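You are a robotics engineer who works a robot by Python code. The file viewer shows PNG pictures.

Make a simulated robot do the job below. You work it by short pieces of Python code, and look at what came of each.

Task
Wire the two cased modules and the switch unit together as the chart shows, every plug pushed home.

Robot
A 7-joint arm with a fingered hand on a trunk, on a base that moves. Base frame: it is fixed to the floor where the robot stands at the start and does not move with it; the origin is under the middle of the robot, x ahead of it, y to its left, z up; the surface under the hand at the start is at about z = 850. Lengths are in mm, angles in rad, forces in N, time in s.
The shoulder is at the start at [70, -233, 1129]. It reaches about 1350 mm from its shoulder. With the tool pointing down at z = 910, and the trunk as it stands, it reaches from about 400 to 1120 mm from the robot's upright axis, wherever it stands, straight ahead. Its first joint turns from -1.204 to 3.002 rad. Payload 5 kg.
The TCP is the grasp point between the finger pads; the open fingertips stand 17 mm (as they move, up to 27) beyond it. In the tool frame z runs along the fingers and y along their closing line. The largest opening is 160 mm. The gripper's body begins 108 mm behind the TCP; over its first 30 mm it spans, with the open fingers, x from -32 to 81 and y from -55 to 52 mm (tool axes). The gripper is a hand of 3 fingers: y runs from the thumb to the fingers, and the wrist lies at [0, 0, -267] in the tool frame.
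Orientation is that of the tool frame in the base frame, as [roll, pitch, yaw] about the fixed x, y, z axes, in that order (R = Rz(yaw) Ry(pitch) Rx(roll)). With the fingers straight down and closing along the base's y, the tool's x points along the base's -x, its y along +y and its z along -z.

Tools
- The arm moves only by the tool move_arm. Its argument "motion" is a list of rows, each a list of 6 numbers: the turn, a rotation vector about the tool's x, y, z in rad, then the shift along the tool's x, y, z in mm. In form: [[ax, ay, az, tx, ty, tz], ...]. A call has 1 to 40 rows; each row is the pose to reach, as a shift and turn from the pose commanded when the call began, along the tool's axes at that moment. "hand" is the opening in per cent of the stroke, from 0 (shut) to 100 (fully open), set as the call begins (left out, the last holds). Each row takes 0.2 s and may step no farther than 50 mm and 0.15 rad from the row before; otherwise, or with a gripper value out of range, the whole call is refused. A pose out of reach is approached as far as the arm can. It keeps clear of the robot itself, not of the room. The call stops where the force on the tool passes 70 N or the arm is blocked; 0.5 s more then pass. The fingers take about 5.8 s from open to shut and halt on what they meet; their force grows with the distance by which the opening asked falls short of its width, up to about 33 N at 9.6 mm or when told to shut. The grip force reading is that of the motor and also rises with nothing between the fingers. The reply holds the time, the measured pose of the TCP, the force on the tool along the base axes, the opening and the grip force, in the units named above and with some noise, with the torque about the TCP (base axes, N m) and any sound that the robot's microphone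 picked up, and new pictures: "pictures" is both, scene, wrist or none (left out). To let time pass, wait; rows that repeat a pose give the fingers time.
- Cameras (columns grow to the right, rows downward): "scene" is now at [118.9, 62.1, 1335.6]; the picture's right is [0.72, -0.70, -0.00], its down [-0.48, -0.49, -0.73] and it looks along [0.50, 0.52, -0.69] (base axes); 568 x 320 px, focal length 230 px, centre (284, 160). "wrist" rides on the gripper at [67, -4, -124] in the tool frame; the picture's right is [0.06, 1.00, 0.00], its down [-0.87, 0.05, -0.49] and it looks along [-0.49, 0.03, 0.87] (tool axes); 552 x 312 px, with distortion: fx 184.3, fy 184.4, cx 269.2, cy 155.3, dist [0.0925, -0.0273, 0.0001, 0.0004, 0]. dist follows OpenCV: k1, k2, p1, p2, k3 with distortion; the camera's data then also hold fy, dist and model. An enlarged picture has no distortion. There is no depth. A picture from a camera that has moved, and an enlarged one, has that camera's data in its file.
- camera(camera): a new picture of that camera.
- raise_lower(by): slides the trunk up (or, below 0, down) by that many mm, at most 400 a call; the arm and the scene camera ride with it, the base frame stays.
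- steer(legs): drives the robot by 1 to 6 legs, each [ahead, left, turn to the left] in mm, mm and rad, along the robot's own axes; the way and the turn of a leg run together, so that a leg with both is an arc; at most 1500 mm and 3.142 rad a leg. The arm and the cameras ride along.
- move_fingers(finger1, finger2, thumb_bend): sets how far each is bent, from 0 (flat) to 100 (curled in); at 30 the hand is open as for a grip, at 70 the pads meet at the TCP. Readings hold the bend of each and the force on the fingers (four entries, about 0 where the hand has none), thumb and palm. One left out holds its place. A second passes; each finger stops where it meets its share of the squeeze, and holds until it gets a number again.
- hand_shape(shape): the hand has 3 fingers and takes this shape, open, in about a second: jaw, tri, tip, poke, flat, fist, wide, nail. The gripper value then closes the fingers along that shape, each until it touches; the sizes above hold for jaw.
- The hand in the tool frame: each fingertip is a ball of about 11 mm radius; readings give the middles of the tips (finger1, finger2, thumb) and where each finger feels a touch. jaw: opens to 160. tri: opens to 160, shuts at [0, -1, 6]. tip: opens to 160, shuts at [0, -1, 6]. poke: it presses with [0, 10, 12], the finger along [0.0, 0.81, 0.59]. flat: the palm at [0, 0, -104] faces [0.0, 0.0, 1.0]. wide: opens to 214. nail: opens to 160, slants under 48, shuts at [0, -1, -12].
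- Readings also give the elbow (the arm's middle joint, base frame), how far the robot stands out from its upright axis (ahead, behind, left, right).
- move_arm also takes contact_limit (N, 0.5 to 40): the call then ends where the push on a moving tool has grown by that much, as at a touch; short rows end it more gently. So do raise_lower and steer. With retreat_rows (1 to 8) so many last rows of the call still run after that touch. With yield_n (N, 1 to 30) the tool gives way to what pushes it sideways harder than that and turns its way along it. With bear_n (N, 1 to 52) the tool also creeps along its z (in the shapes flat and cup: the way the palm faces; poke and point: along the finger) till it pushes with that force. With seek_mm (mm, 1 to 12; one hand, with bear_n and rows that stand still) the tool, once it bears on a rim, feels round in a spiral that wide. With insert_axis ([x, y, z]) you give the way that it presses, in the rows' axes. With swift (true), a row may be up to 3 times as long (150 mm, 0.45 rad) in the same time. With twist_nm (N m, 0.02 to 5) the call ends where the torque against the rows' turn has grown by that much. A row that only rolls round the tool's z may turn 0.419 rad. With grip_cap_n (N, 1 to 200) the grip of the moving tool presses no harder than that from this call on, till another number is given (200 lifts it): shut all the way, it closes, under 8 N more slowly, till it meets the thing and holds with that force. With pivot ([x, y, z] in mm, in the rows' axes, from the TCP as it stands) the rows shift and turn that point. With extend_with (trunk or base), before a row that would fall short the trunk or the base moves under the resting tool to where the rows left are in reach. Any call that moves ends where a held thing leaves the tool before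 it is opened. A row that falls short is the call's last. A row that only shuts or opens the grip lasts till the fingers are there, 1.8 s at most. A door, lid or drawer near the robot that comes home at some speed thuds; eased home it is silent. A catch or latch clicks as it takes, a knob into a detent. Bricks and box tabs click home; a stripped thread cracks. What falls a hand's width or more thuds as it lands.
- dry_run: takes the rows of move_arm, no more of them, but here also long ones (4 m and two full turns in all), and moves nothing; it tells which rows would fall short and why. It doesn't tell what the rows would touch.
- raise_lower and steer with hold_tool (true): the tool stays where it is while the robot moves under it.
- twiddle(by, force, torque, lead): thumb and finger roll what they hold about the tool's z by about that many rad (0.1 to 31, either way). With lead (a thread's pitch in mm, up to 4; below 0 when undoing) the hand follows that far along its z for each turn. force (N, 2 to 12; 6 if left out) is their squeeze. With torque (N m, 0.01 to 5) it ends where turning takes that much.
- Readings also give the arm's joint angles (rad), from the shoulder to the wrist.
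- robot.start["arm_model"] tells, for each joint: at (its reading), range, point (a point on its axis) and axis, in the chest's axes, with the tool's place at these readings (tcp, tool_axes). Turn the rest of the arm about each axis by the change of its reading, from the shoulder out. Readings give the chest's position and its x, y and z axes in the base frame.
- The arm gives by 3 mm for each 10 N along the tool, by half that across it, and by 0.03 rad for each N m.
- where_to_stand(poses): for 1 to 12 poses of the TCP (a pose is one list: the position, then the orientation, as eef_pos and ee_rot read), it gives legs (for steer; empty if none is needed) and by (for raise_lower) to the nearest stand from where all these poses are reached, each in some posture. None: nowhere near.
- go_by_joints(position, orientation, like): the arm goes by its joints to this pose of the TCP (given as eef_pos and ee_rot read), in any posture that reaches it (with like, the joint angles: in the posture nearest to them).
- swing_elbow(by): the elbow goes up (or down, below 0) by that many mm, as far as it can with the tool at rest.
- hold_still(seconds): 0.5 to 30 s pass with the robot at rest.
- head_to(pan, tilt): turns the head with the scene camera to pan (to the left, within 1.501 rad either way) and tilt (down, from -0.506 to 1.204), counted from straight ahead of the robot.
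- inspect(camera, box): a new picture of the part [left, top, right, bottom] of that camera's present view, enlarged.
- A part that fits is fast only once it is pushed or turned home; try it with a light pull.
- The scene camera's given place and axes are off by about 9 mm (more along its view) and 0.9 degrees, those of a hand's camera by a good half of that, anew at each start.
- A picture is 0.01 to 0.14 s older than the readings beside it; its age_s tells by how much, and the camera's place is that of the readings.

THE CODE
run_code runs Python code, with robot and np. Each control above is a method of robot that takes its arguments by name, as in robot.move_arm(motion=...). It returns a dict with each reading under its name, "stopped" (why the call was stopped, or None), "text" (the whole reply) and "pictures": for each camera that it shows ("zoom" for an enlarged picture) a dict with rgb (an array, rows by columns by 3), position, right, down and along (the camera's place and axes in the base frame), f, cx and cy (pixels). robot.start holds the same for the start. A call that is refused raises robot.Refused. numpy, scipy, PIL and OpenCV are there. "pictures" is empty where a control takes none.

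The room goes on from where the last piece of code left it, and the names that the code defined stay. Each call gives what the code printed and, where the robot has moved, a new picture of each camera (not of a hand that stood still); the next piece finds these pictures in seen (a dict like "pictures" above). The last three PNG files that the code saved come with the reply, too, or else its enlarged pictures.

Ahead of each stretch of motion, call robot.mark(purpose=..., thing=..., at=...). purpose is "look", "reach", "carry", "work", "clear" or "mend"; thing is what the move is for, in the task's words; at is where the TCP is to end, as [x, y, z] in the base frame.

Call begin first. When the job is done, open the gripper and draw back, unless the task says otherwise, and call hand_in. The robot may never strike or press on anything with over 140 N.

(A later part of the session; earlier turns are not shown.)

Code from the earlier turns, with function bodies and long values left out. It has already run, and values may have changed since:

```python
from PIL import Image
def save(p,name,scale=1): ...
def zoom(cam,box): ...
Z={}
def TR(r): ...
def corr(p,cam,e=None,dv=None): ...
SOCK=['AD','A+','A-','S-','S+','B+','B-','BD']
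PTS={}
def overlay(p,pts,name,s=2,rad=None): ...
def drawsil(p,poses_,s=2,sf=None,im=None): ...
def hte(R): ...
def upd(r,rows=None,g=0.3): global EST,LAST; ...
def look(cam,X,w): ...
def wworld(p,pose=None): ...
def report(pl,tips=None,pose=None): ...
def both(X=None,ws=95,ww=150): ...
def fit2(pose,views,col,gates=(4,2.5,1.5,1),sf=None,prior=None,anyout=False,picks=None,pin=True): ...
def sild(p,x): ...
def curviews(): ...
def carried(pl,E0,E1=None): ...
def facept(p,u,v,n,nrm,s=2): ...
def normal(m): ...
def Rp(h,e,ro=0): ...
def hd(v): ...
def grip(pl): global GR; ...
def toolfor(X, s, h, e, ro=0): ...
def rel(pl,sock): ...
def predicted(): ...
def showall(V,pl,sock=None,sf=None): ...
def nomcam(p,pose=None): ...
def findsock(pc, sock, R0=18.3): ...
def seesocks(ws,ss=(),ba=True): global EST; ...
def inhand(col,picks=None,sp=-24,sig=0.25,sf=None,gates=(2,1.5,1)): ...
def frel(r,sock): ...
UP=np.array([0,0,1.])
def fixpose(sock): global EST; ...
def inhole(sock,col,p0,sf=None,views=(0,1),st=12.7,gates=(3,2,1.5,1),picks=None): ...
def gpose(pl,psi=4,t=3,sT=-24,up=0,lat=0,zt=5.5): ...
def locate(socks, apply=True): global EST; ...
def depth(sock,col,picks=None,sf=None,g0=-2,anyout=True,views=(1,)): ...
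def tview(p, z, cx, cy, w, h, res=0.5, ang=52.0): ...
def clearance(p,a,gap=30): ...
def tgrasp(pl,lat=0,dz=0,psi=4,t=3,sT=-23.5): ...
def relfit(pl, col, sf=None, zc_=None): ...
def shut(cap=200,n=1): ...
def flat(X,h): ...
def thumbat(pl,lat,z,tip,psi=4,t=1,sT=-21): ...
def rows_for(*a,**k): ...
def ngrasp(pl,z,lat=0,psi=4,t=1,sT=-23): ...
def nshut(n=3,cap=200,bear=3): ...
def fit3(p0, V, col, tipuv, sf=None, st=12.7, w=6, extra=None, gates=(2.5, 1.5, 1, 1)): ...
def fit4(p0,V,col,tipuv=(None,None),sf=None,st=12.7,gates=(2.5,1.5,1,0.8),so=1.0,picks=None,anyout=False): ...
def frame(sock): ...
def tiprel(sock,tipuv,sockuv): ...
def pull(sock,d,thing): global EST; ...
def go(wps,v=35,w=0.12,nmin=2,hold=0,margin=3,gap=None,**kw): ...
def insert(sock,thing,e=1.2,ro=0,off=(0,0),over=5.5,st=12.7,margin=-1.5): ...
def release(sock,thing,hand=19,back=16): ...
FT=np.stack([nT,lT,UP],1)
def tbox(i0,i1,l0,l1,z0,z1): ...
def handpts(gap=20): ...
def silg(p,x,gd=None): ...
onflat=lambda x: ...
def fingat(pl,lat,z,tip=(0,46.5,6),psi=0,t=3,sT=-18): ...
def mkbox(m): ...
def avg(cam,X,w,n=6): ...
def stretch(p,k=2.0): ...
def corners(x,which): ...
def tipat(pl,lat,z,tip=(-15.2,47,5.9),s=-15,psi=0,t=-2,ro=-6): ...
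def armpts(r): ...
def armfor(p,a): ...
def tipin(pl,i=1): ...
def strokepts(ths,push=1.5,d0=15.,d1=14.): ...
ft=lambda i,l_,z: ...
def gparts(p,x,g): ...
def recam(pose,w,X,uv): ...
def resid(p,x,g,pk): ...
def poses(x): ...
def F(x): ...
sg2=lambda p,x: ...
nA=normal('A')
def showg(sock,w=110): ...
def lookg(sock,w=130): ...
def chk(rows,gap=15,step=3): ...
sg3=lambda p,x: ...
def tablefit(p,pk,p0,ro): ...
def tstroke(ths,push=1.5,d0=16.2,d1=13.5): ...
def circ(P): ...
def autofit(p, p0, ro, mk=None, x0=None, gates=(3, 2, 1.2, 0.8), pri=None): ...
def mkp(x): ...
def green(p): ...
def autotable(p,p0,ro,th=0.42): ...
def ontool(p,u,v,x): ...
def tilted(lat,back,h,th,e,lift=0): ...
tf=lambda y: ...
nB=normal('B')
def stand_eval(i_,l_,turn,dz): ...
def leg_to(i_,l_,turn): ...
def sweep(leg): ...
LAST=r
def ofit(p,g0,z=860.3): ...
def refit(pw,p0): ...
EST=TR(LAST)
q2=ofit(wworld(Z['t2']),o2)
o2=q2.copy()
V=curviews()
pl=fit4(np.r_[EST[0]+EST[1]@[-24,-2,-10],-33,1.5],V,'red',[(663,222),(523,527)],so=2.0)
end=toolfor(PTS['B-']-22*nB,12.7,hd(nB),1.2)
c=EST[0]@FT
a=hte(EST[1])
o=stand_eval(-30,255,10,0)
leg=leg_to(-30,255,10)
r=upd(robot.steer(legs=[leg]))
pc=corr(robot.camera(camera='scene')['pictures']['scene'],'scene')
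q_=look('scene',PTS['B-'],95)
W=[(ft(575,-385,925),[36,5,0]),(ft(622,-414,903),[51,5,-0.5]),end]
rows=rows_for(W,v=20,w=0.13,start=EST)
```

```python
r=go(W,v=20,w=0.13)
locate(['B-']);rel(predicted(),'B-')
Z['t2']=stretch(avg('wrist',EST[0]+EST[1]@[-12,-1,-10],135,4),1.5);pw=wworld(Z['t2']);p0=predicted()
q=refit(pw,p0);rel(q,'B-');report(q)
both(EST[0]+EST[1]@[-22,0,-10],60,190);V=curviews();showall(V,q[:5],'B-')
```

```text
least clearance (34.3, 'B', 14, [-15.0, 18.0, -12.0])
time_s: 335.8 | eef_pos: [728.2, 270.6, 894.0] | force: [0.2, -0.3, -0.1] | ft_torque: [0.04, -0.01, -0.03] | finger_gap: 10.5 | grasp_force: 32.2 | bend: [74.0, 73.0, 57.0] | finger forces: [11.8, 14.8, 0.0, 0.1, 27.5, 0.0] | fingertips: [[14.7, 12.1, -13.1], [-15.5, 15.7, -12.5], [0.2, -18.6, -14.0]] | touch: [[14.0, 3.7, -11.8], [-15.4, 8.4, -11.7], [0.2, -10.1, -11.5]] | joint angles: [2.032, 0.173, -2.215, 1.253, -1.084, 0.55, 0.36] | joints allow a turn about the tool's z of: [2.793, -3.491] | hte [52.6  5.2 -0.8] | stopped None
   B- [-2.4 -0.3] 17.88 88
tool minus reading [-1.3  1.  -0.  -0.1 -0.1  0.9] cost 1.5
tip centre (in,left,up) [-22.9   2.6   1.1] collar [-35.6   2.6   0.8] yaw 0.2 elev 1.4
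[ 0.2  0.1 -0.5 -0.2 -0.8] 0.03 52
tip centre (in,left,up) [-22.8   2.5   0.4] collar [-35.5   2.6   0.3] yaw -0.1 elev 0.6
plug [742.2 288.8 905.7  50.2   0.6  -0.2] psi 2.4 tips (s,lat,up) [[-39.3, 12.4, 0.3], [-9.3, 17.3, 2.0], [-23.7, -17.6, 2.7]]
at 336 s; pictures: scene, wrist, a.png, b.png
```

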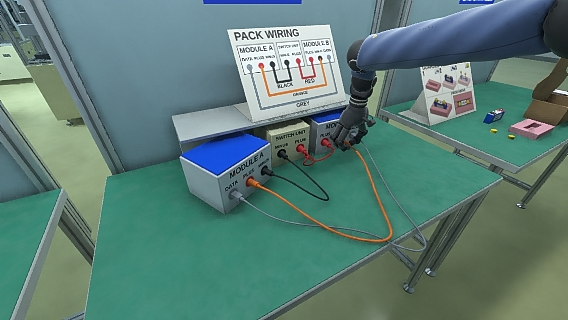

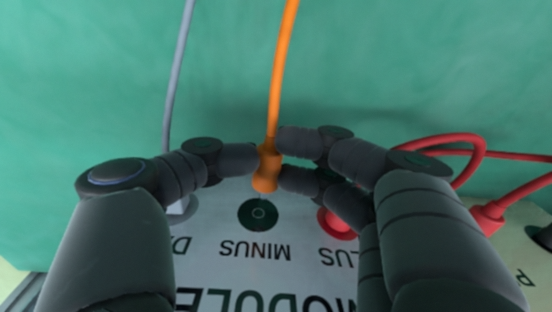

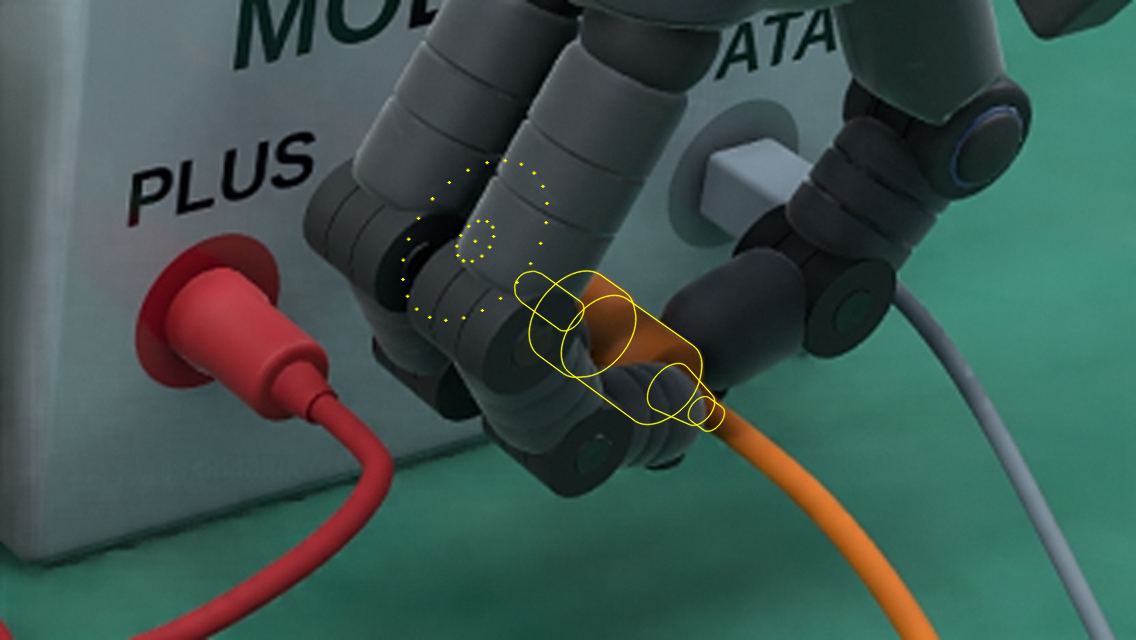

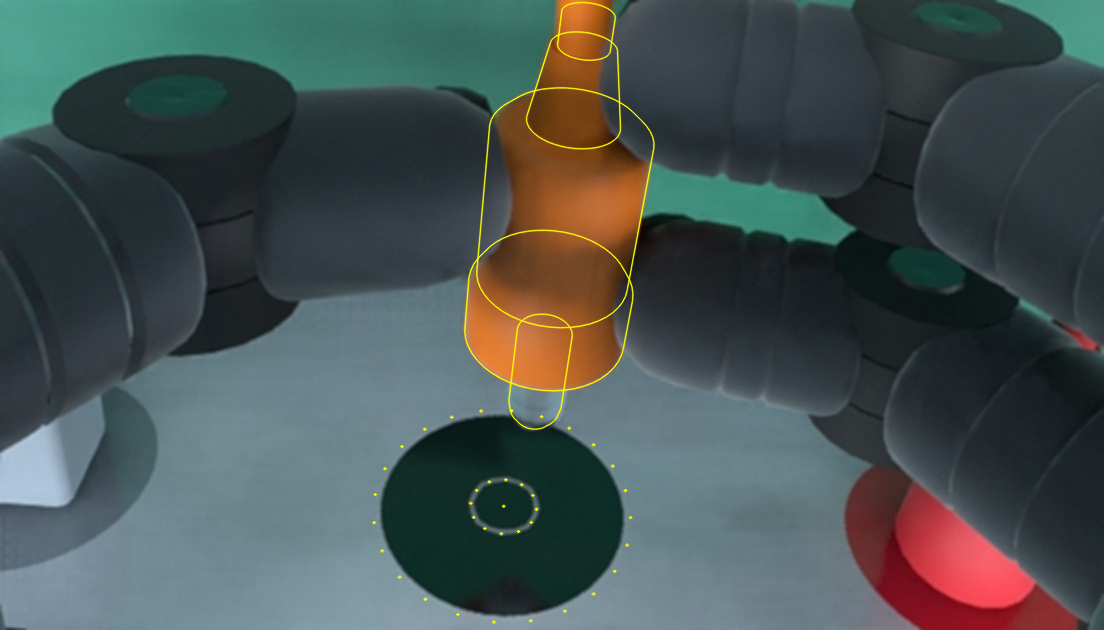

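```python
grip(q);dl=0.7*np.array([-1.3,1.0,0]);EST=(EST[0]-dl,EST[1])
for s_ in('B+','B-','BD'):PTS[s_]=PTS[s_]-dl
r=insert('B-','orange plug in MINUS of module B',e=1.2,off=(0,0.2),over=5.5,st=12.7)
lookg('B-',170)
```

```text
at home {'B': (np.float64(-0.2), [-15.0, 18.0, -12.0]), 'shelf': (np.float64(21.3), [-50.0, 10.0, -150.0]), 'chart': (np.float64(26.6), [-50.0, -10.0, -150.0])}
least clearance (7.5, 'B', 11, [-15.0, 18.0, -12.0])
time_s: 338.6 | eef_pos: [746.0, 290.2, 893.2] | force: [-5.2, -1.8, 1.6] | ft_torque: [0.07, -0.09, 0.06] | finger_gap: 10.0 | grasp_force: 33.1 | bend: [74.0, 72.0, 57.0] | finger forces: [11.7, 18.0, 0.0, 0.1, 27.6, 0.1] | fingertips: [[14.7, 12.1, -13.1], [-15.5, 15.7, -12.5], [-0.2, -17.9, -14.2]] | touch: [[15.0, 4.8, -12.5], [-15.0, 8.5, -12.2], [0.0, -9.5, -12.6]] | joint angles: [2.005, 0.129, -2.22, 1.157, -1.082, 0.581, 0.326] | joints allow a turn about the tool's z of: [2.793, -3.491] | hte [52.6  5.8 -0.5] | stopped None
force (in,left,up) [-4.7  2.9  1.6] torque x1000 [ -24.5 -111.4   60. ]
least clearance (-5.7, 'B', 6, [-15.0, 18.0, -12.0])
!! off by [-4.3 -4.4  0.5]
time_s: 340.3 | eef_pos: [751.7, 296.5, 894.1] | force: [-18.9, -15.2, 3.5] | ft_torque: [0.19, -0.22, 0.08] | finger_gap: 10.0 | grasp_force: 33.4 | bend: [74.0, 72.0, 57.0] | finger forces: [14.5, 19.8, 0.1, 0.1, 28.3, 0.1] | fingertips: [[14.7, 12.1, -13.1], [-15.5, 15.7, -12.5], [-0.2, -17.9, -14.2]] | touch: [[14.5, 4.0, -12.3], [-15.1, 8.9, -11.7], [-0.4, -9.9, -11.4]] | joint angles: [1.997, 0.106, -2.225, 1.115, -1.087, 0.597, 0.314] | joints allow a turn about the tool's z of: [2.793, -3.491] | heard: snap | hte [52.6  5.9 -0.5] | stopped None
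force (in,left,up) [-23.8   4.8   3.5] torque x1000 [ -47.8 -286.7   80. ]
at 340 s; pictures: scene, wrist, b.png
```

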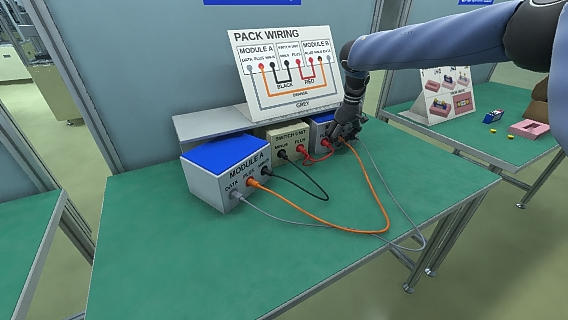

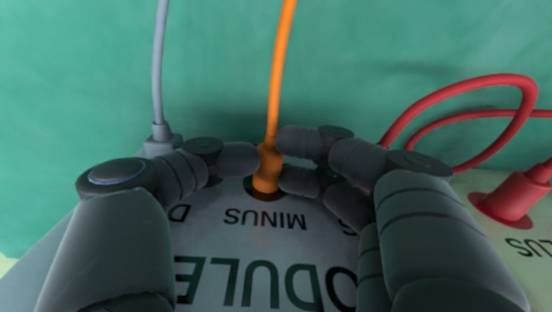

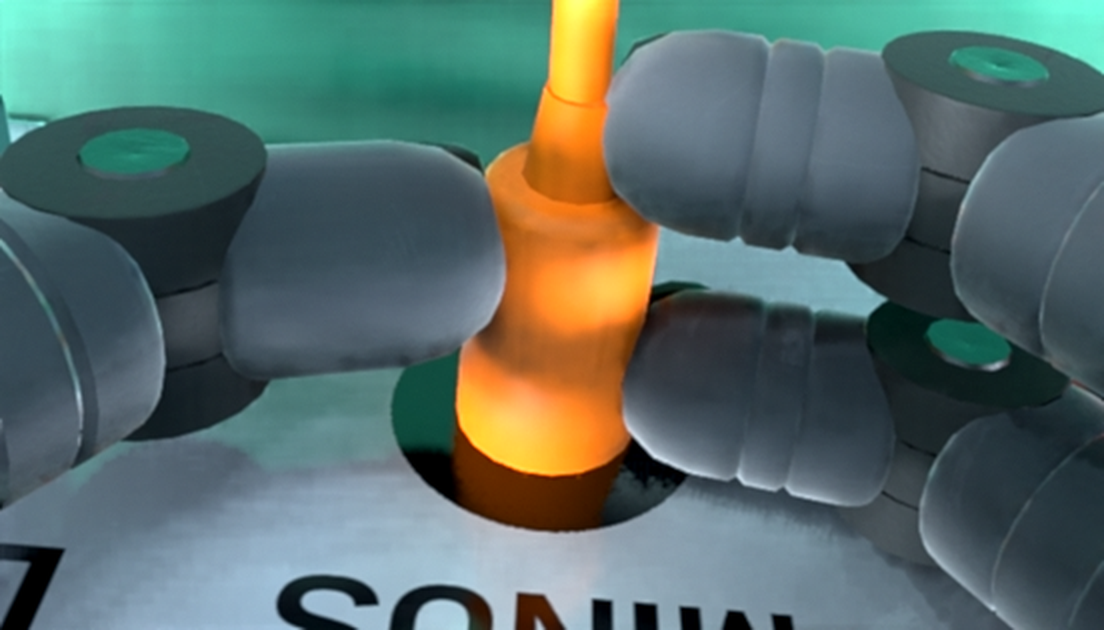

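```python
EST=TR(LAST);robot.mark(purpose='work',thing='light pull on orange plug in MINUS of module B',at=EST[0].tolist());lB=np.array([-nB[1],nB[0],0])
rows=rows_for([(EST[0]-9.8*nB+0.8*lB+0.4*UP,hte(EST[1]))],v=3.5,start=EST)
r=upd(robot.move_arm(motion=rows));frel(r,'B-');lookg('B-',170)
```

```text
time_s: 341.5 | eef_pos: [751.7, 295.7, 894.3] | force: [7.1, 4.1, 2.4] | ft_torque: [-0.06, 0.09, -0.02] | finger_gap: 10.0 | grasp_force: 32.5 | bend: [74.0, 72.0, 57.0] | finger forces: [12.2, 14.9, 0.0, 0.0, 30.7, 0.1] | fingertips: [[14.7, 12.1, -13.1], [-15.5, 15.7, -12.5], [-0.2, -17.9, -14.2]] | touch: [[13.7, 3.8, -11.8], [-15.0, 7.9, -11.9], [-0.4, -9.9, -11.8]] | joint angles: [2.002, 0.117, -2.22, 1.136, -1.089, 0.588, 0.321] | joints allow a turn about the tool's z of: [2.793, -3.491] | hte [52.4  5.8 -0.5] | stopped None
force (in,left,up) [ 7.7 -2.8  2.4] torque x1000 [ 30.9 103.7 -20. ]
at 342 s; pictures: scene, wrist, b.png
```

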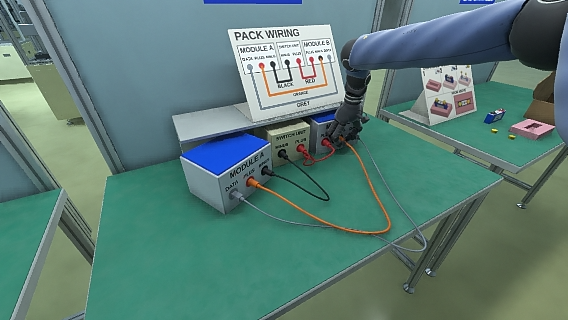

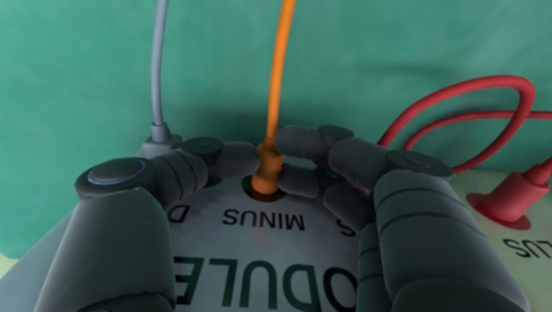

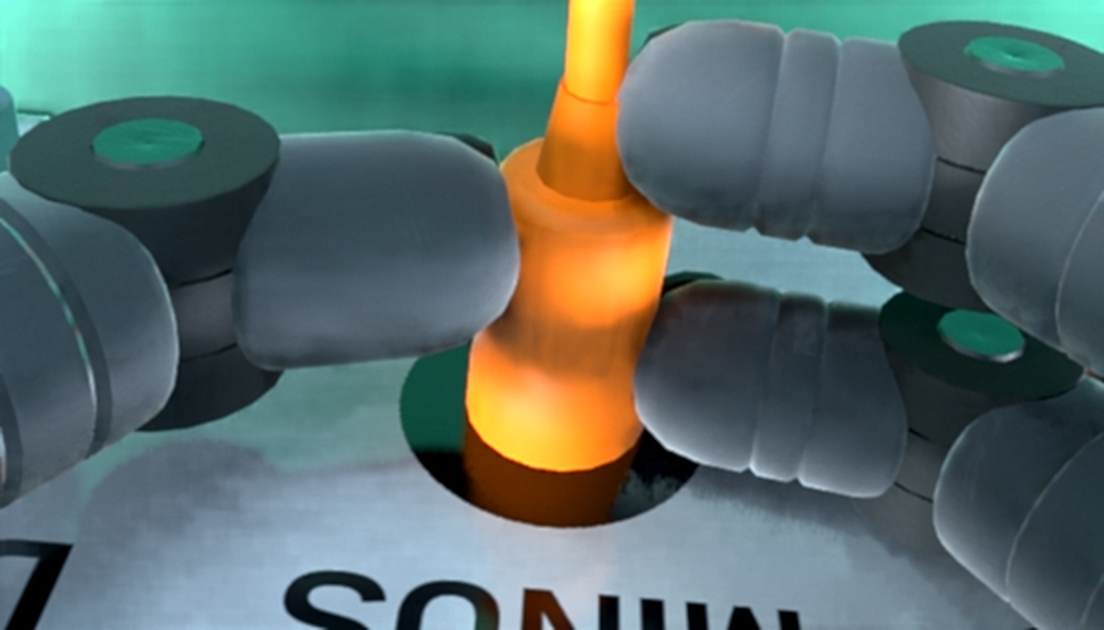

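```python
EST=TR(LAST);r=release('B-','orange plug in MINUS of module B',hand=14.5,back=14)
W=[(ft(625,-420,975),[50,5,0]),(ft(500,-440,1040),[35,3,0]),(ft(390,-440,1070),[20,0,0])]
rows=rows_for(W,v=30,start=EST);chk(rows,72)
robot.mark(purpose='clear',thing='the wired modules',at=W[-1][0].tolist())
r=go(W,v=30,gap=48,hand=100)
for nm,X,w_ in[('a.png',PTS['A+']-15*nA,80),('b.png',(PTS['S-']+PTS['S+'])/2-15*normal('S'),55),('c.png',PTS['B-']-15*nB,60)]:save(stretch(avg('scene',X,w_,4),1.5),nm,2)
```

```text
least 1.3
time_s: 345.0 | eef_pos: [739.9, 284.8, 927.6] | force: [0.0, -0.3, -0.2] | ft_torque: [-0.02, -0.04, 0.01] | finger_gap: 23.6 | grasp_force: 0.1 | bend: [69.0, 69.0, 55.0] | finger forces: [0.0, 0.1, 0.0, 0.0, 0.1, 0.0] | fingertips: [[14.9, 22.7, -12.1], [-14.5, 23.0, -12.1], [-0.1, -23.9, -13.6]] | joint angles: [2.046, 0.143, -2.203, 1.175, -1.119, 0.599, 0.316] | joints allow a turn about the tool's z of: [2.793, -3.491] | hte [52.4  5.8 -0.5] | stopped None
[ 668. -415.  936.] wrist [ 617. -360. 1276.] [2.06, 0.16, -2.2, 1.19, -1.13, 0.6, 0.32] {'B': 23.7, 'chart': 51.0}
[ 629. -420.  972.] wrist [ 582. -365. 1313.] [2.12, 0.22, -2.18, 1.28, -1.17, 0.61, 0.35] {}
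[ 568. -430. 1010.] wrist [ 528. -373. 1351.] [2.19, 0.31, -2.16, 1.39, -1.23, 0.6, 0.44] {}
[ 498. -440. 1041.] wrist [ 467. -382. 1383.] [2.25, 0.42, -2.15, 1.51, -1.3, 0.59, 0.58] {}
[ 434. -442. 1061.] wrist [ 414. -385. 1404.] [2.3, 0.5, -2.13, 1.61, -1.37, 0.6, 0.71] {}
[ 390. -440. 1070.] wrist [ 378. -386. 1414.] [2.33, 0.56, -2.13, 1.67, -1.42, 0.61, 0.8] {}
least clearance (25.0, 'B', 0, [-15.0, 34.0, -12.0])
time_s: 349.1 | eef_pos: [588.4, 40.8, 1072.1] | force: [-0.2, -0.4, 0.0] | ft_torque: [0.02, 0.01, -0.03] | finger_gap: 159.1 | grasp_force: 0.0 | bend: [30.0, 30.0, 29.0] | finger forces: [0.1, 0.0, 0.0, 0.0, 0.1, 0.1] | fingertips: [[15.0, 89.8, 5.7], [-15.1, 90.3, 5.6], [-0.4, -93.2, 4.9]] | joint angles: [2.416, 0.51, -2.272, 1.682, -1.288, 0.682, 0.829] | joints allow a turn about the tool's z of: [2.094, -3.84] | hte [20.3 -0.2 -0. ] | stopped None
at 349 s; pictures: scene, wrist, a.png, b.png, c.png
```

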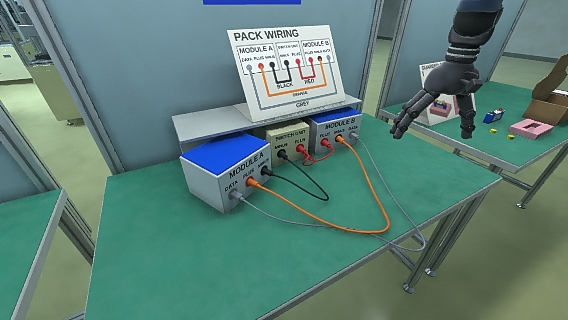

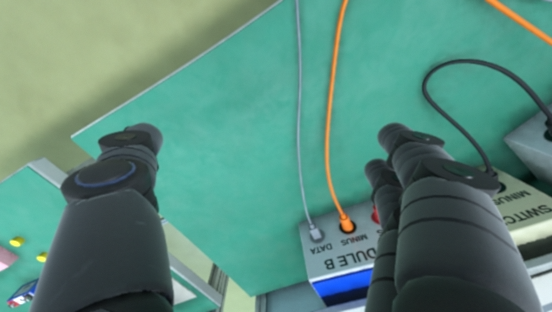

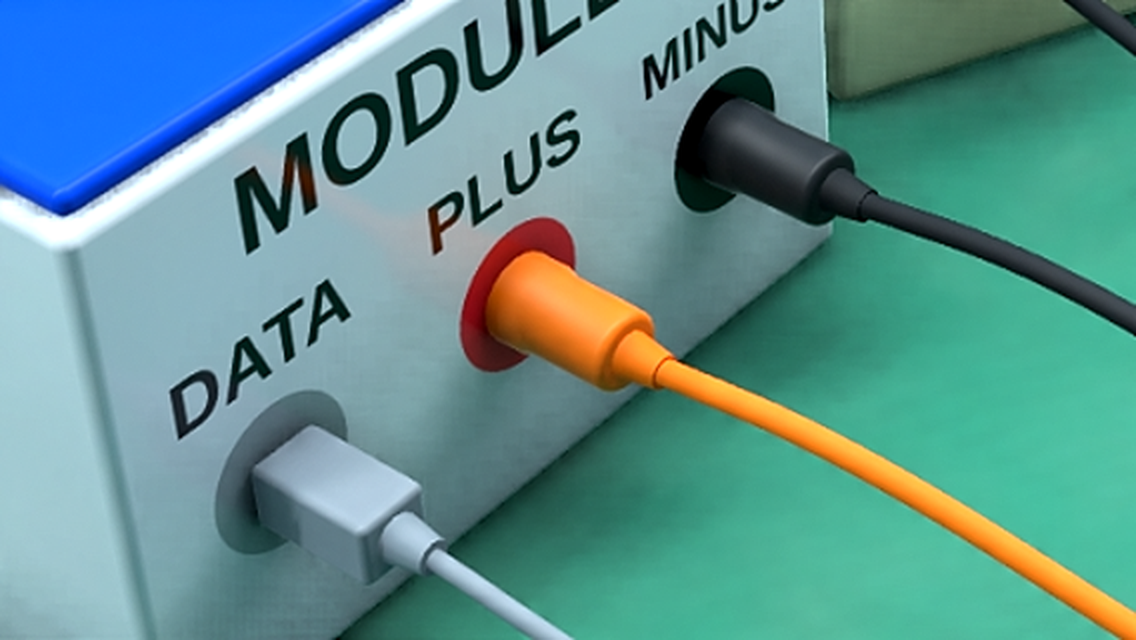

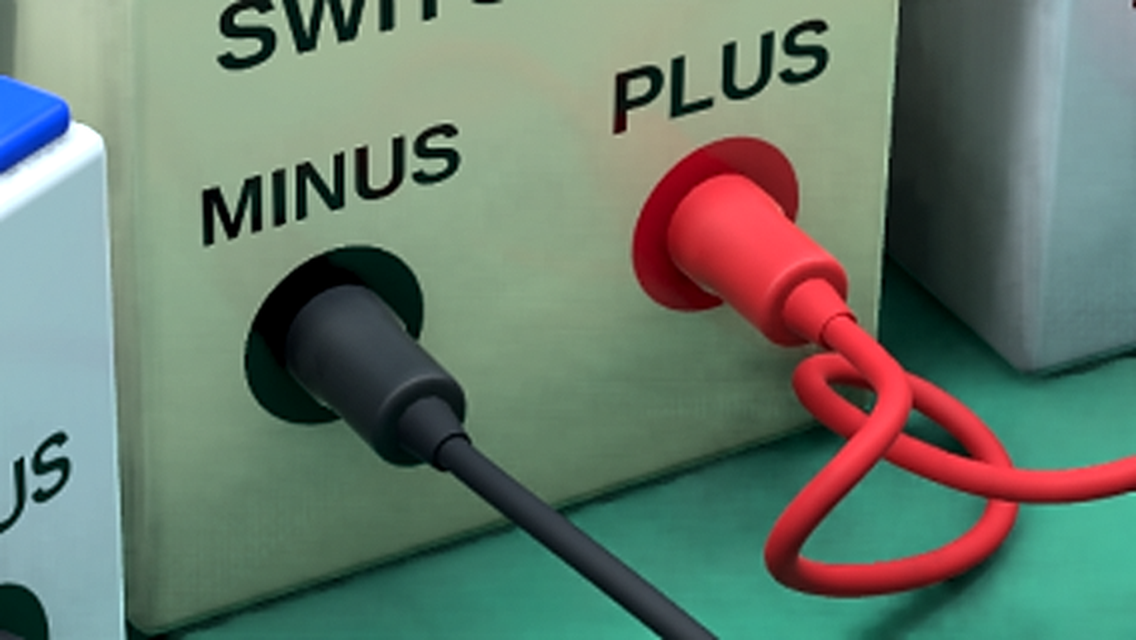

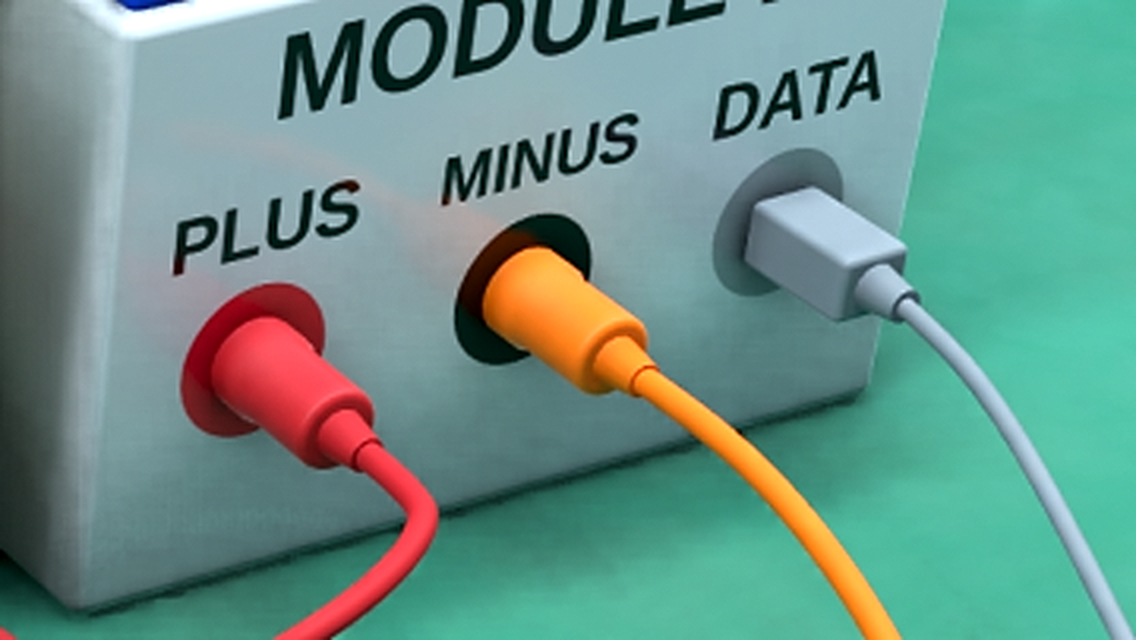

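```python
tiles=[]
for s_,col in[('AD','grey'),('A+','red'),('A-','black'),('S-','black'),('S+','red'),('B+','red'),('B-','red'),('BD','grey')]:
    p=corr(avg('scene',PTS[s_]-15*normal(s_[0]),50,4),'scene');uv,off,rad,inl=findsock(p,s_,18.1);F_=frame(s_);c=PTS[s_]+F_[:,1]*off[0]+UP*off[1];n=F_[:,0]
    p0=np.r_[c,hd(n),0]
    if col!='grey':
        x,e=fit2(p0,[p],col,pin=False,gates=(2,1,0.7),anyout=True,prior=lambda x:np.repeat(((x[:3]-c)@F_)[1:]/0.05,100));print(s_,'socket shift',off.round(1),inl,'gap mm',round(-float((x[:3]-c)@n),2))
    else: print(s_,'socket shift',off.round(1),inl)
    im=drawsil(stretch(p,1.5),[np.r_[p0,0] if col=='grey' else p0],sf=sg2 if col=='grey' else None);tiles.append(im[140:500,388:748])
Image.fromarray(np.vstack([np.hstack(tiles[:4]),np.hstack(tiles[4:])])).save('a.png')
save(zoom('scene',[130,15,450,195]),'b.png',2);save(zoom('scene',[160,100,450,263]),'c.png',2)
```

```text
AD socket shift [-0.7 -0.7] 70
A+ socket shift [-0.8 -0.7] 75 gap mm -0.23
A- socket shift [-0.7 -0.6] 74 gap mm -0.33
S- socket shift [-0.9 -0.1] 75 gap mm -0.02
S+ socket shift [-0.6  0.2] 75 gap mm -0.11
B+ socket shift [ 0.4 -0.3] 76 gap mm -0.04
B- socket shift [ 0.4 -0.3] 73 gap mm -0.08
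BD socket shift [ 0.5 -0.1] 70
at 349 s; pictures: a.png, b.png, c.png
```

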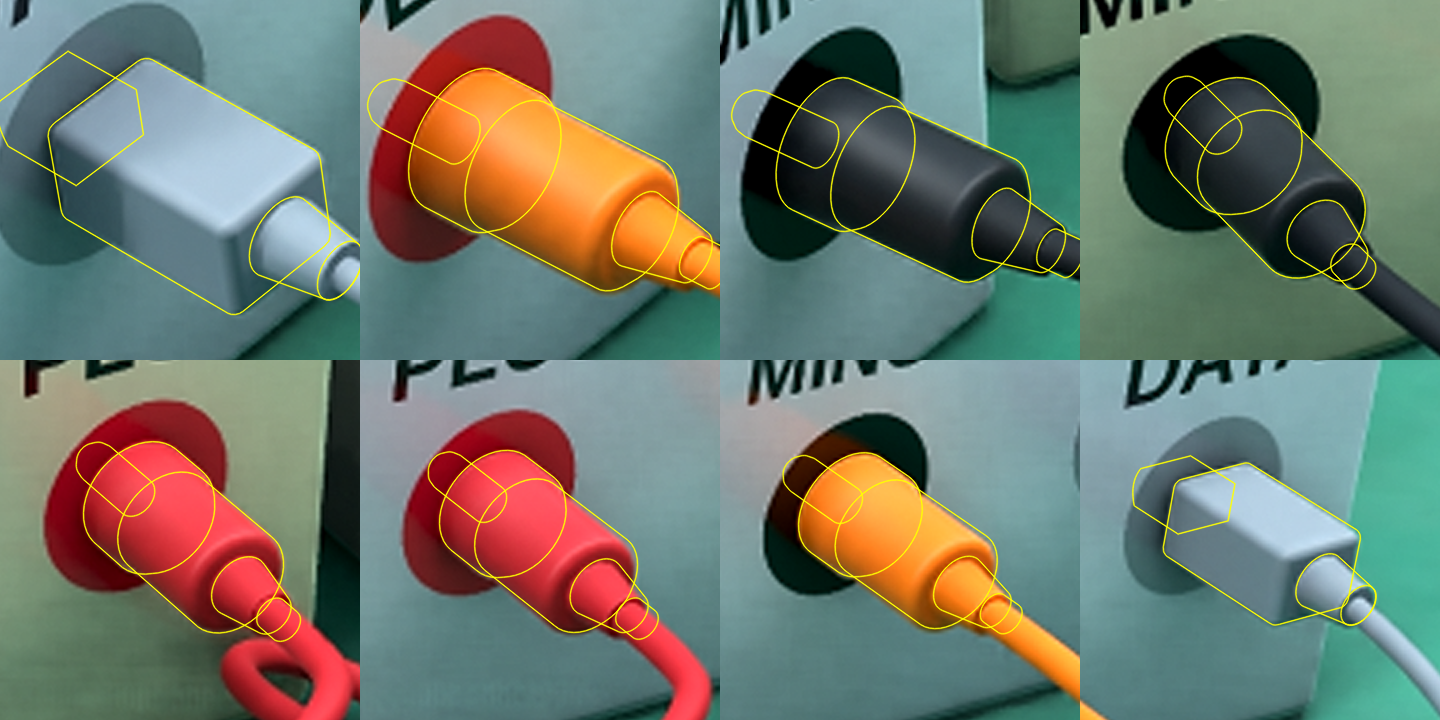

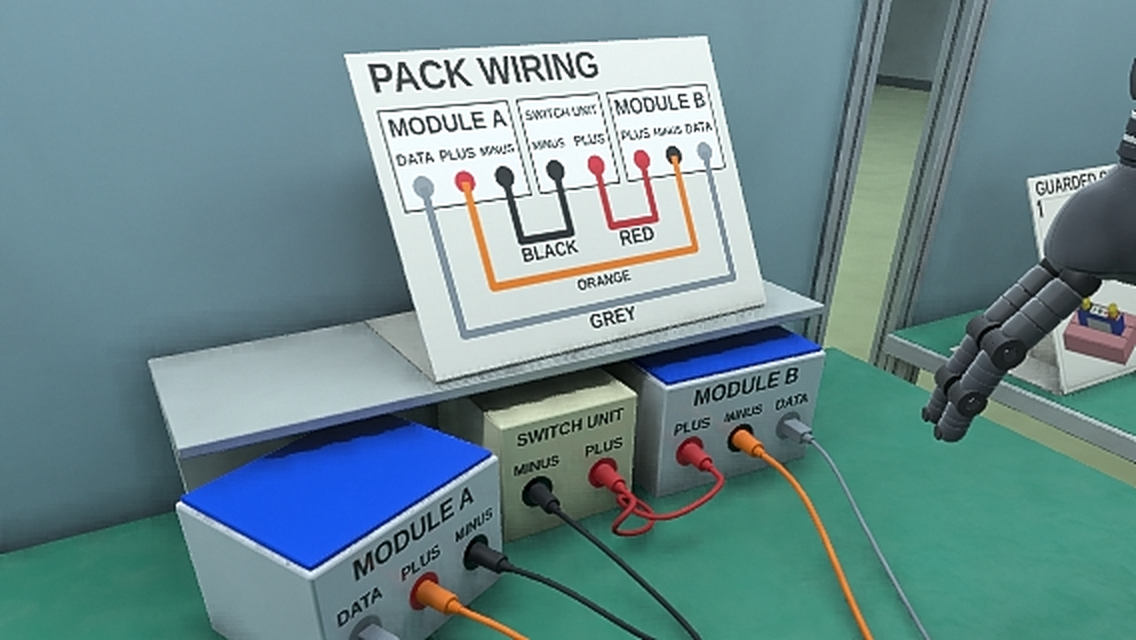

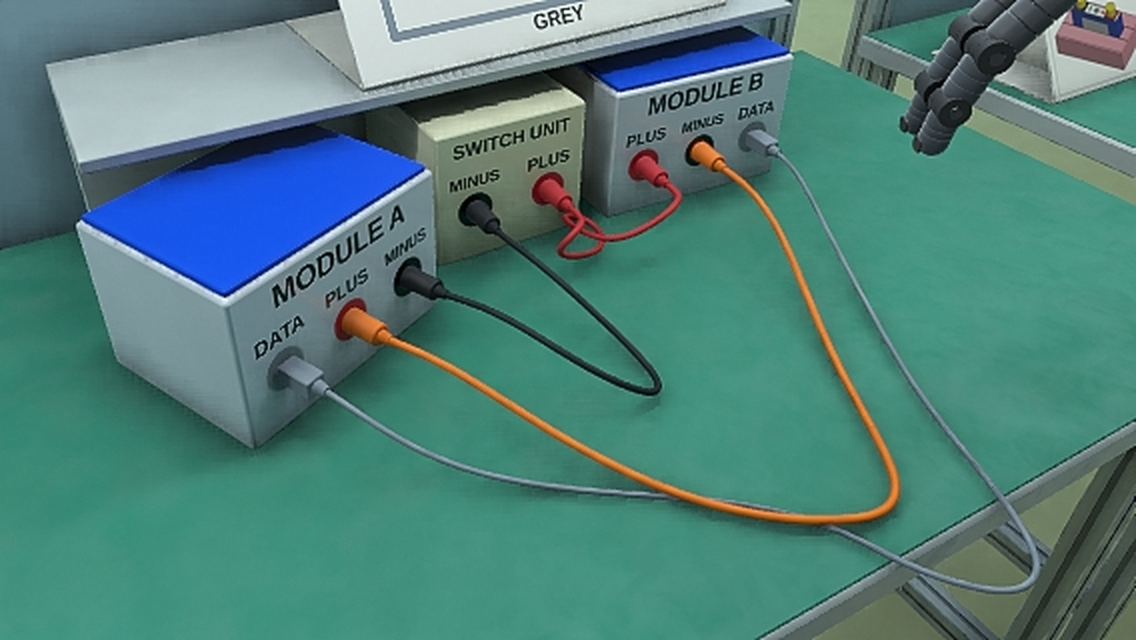

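Request:
hand_in()

```text
Handed in.
```

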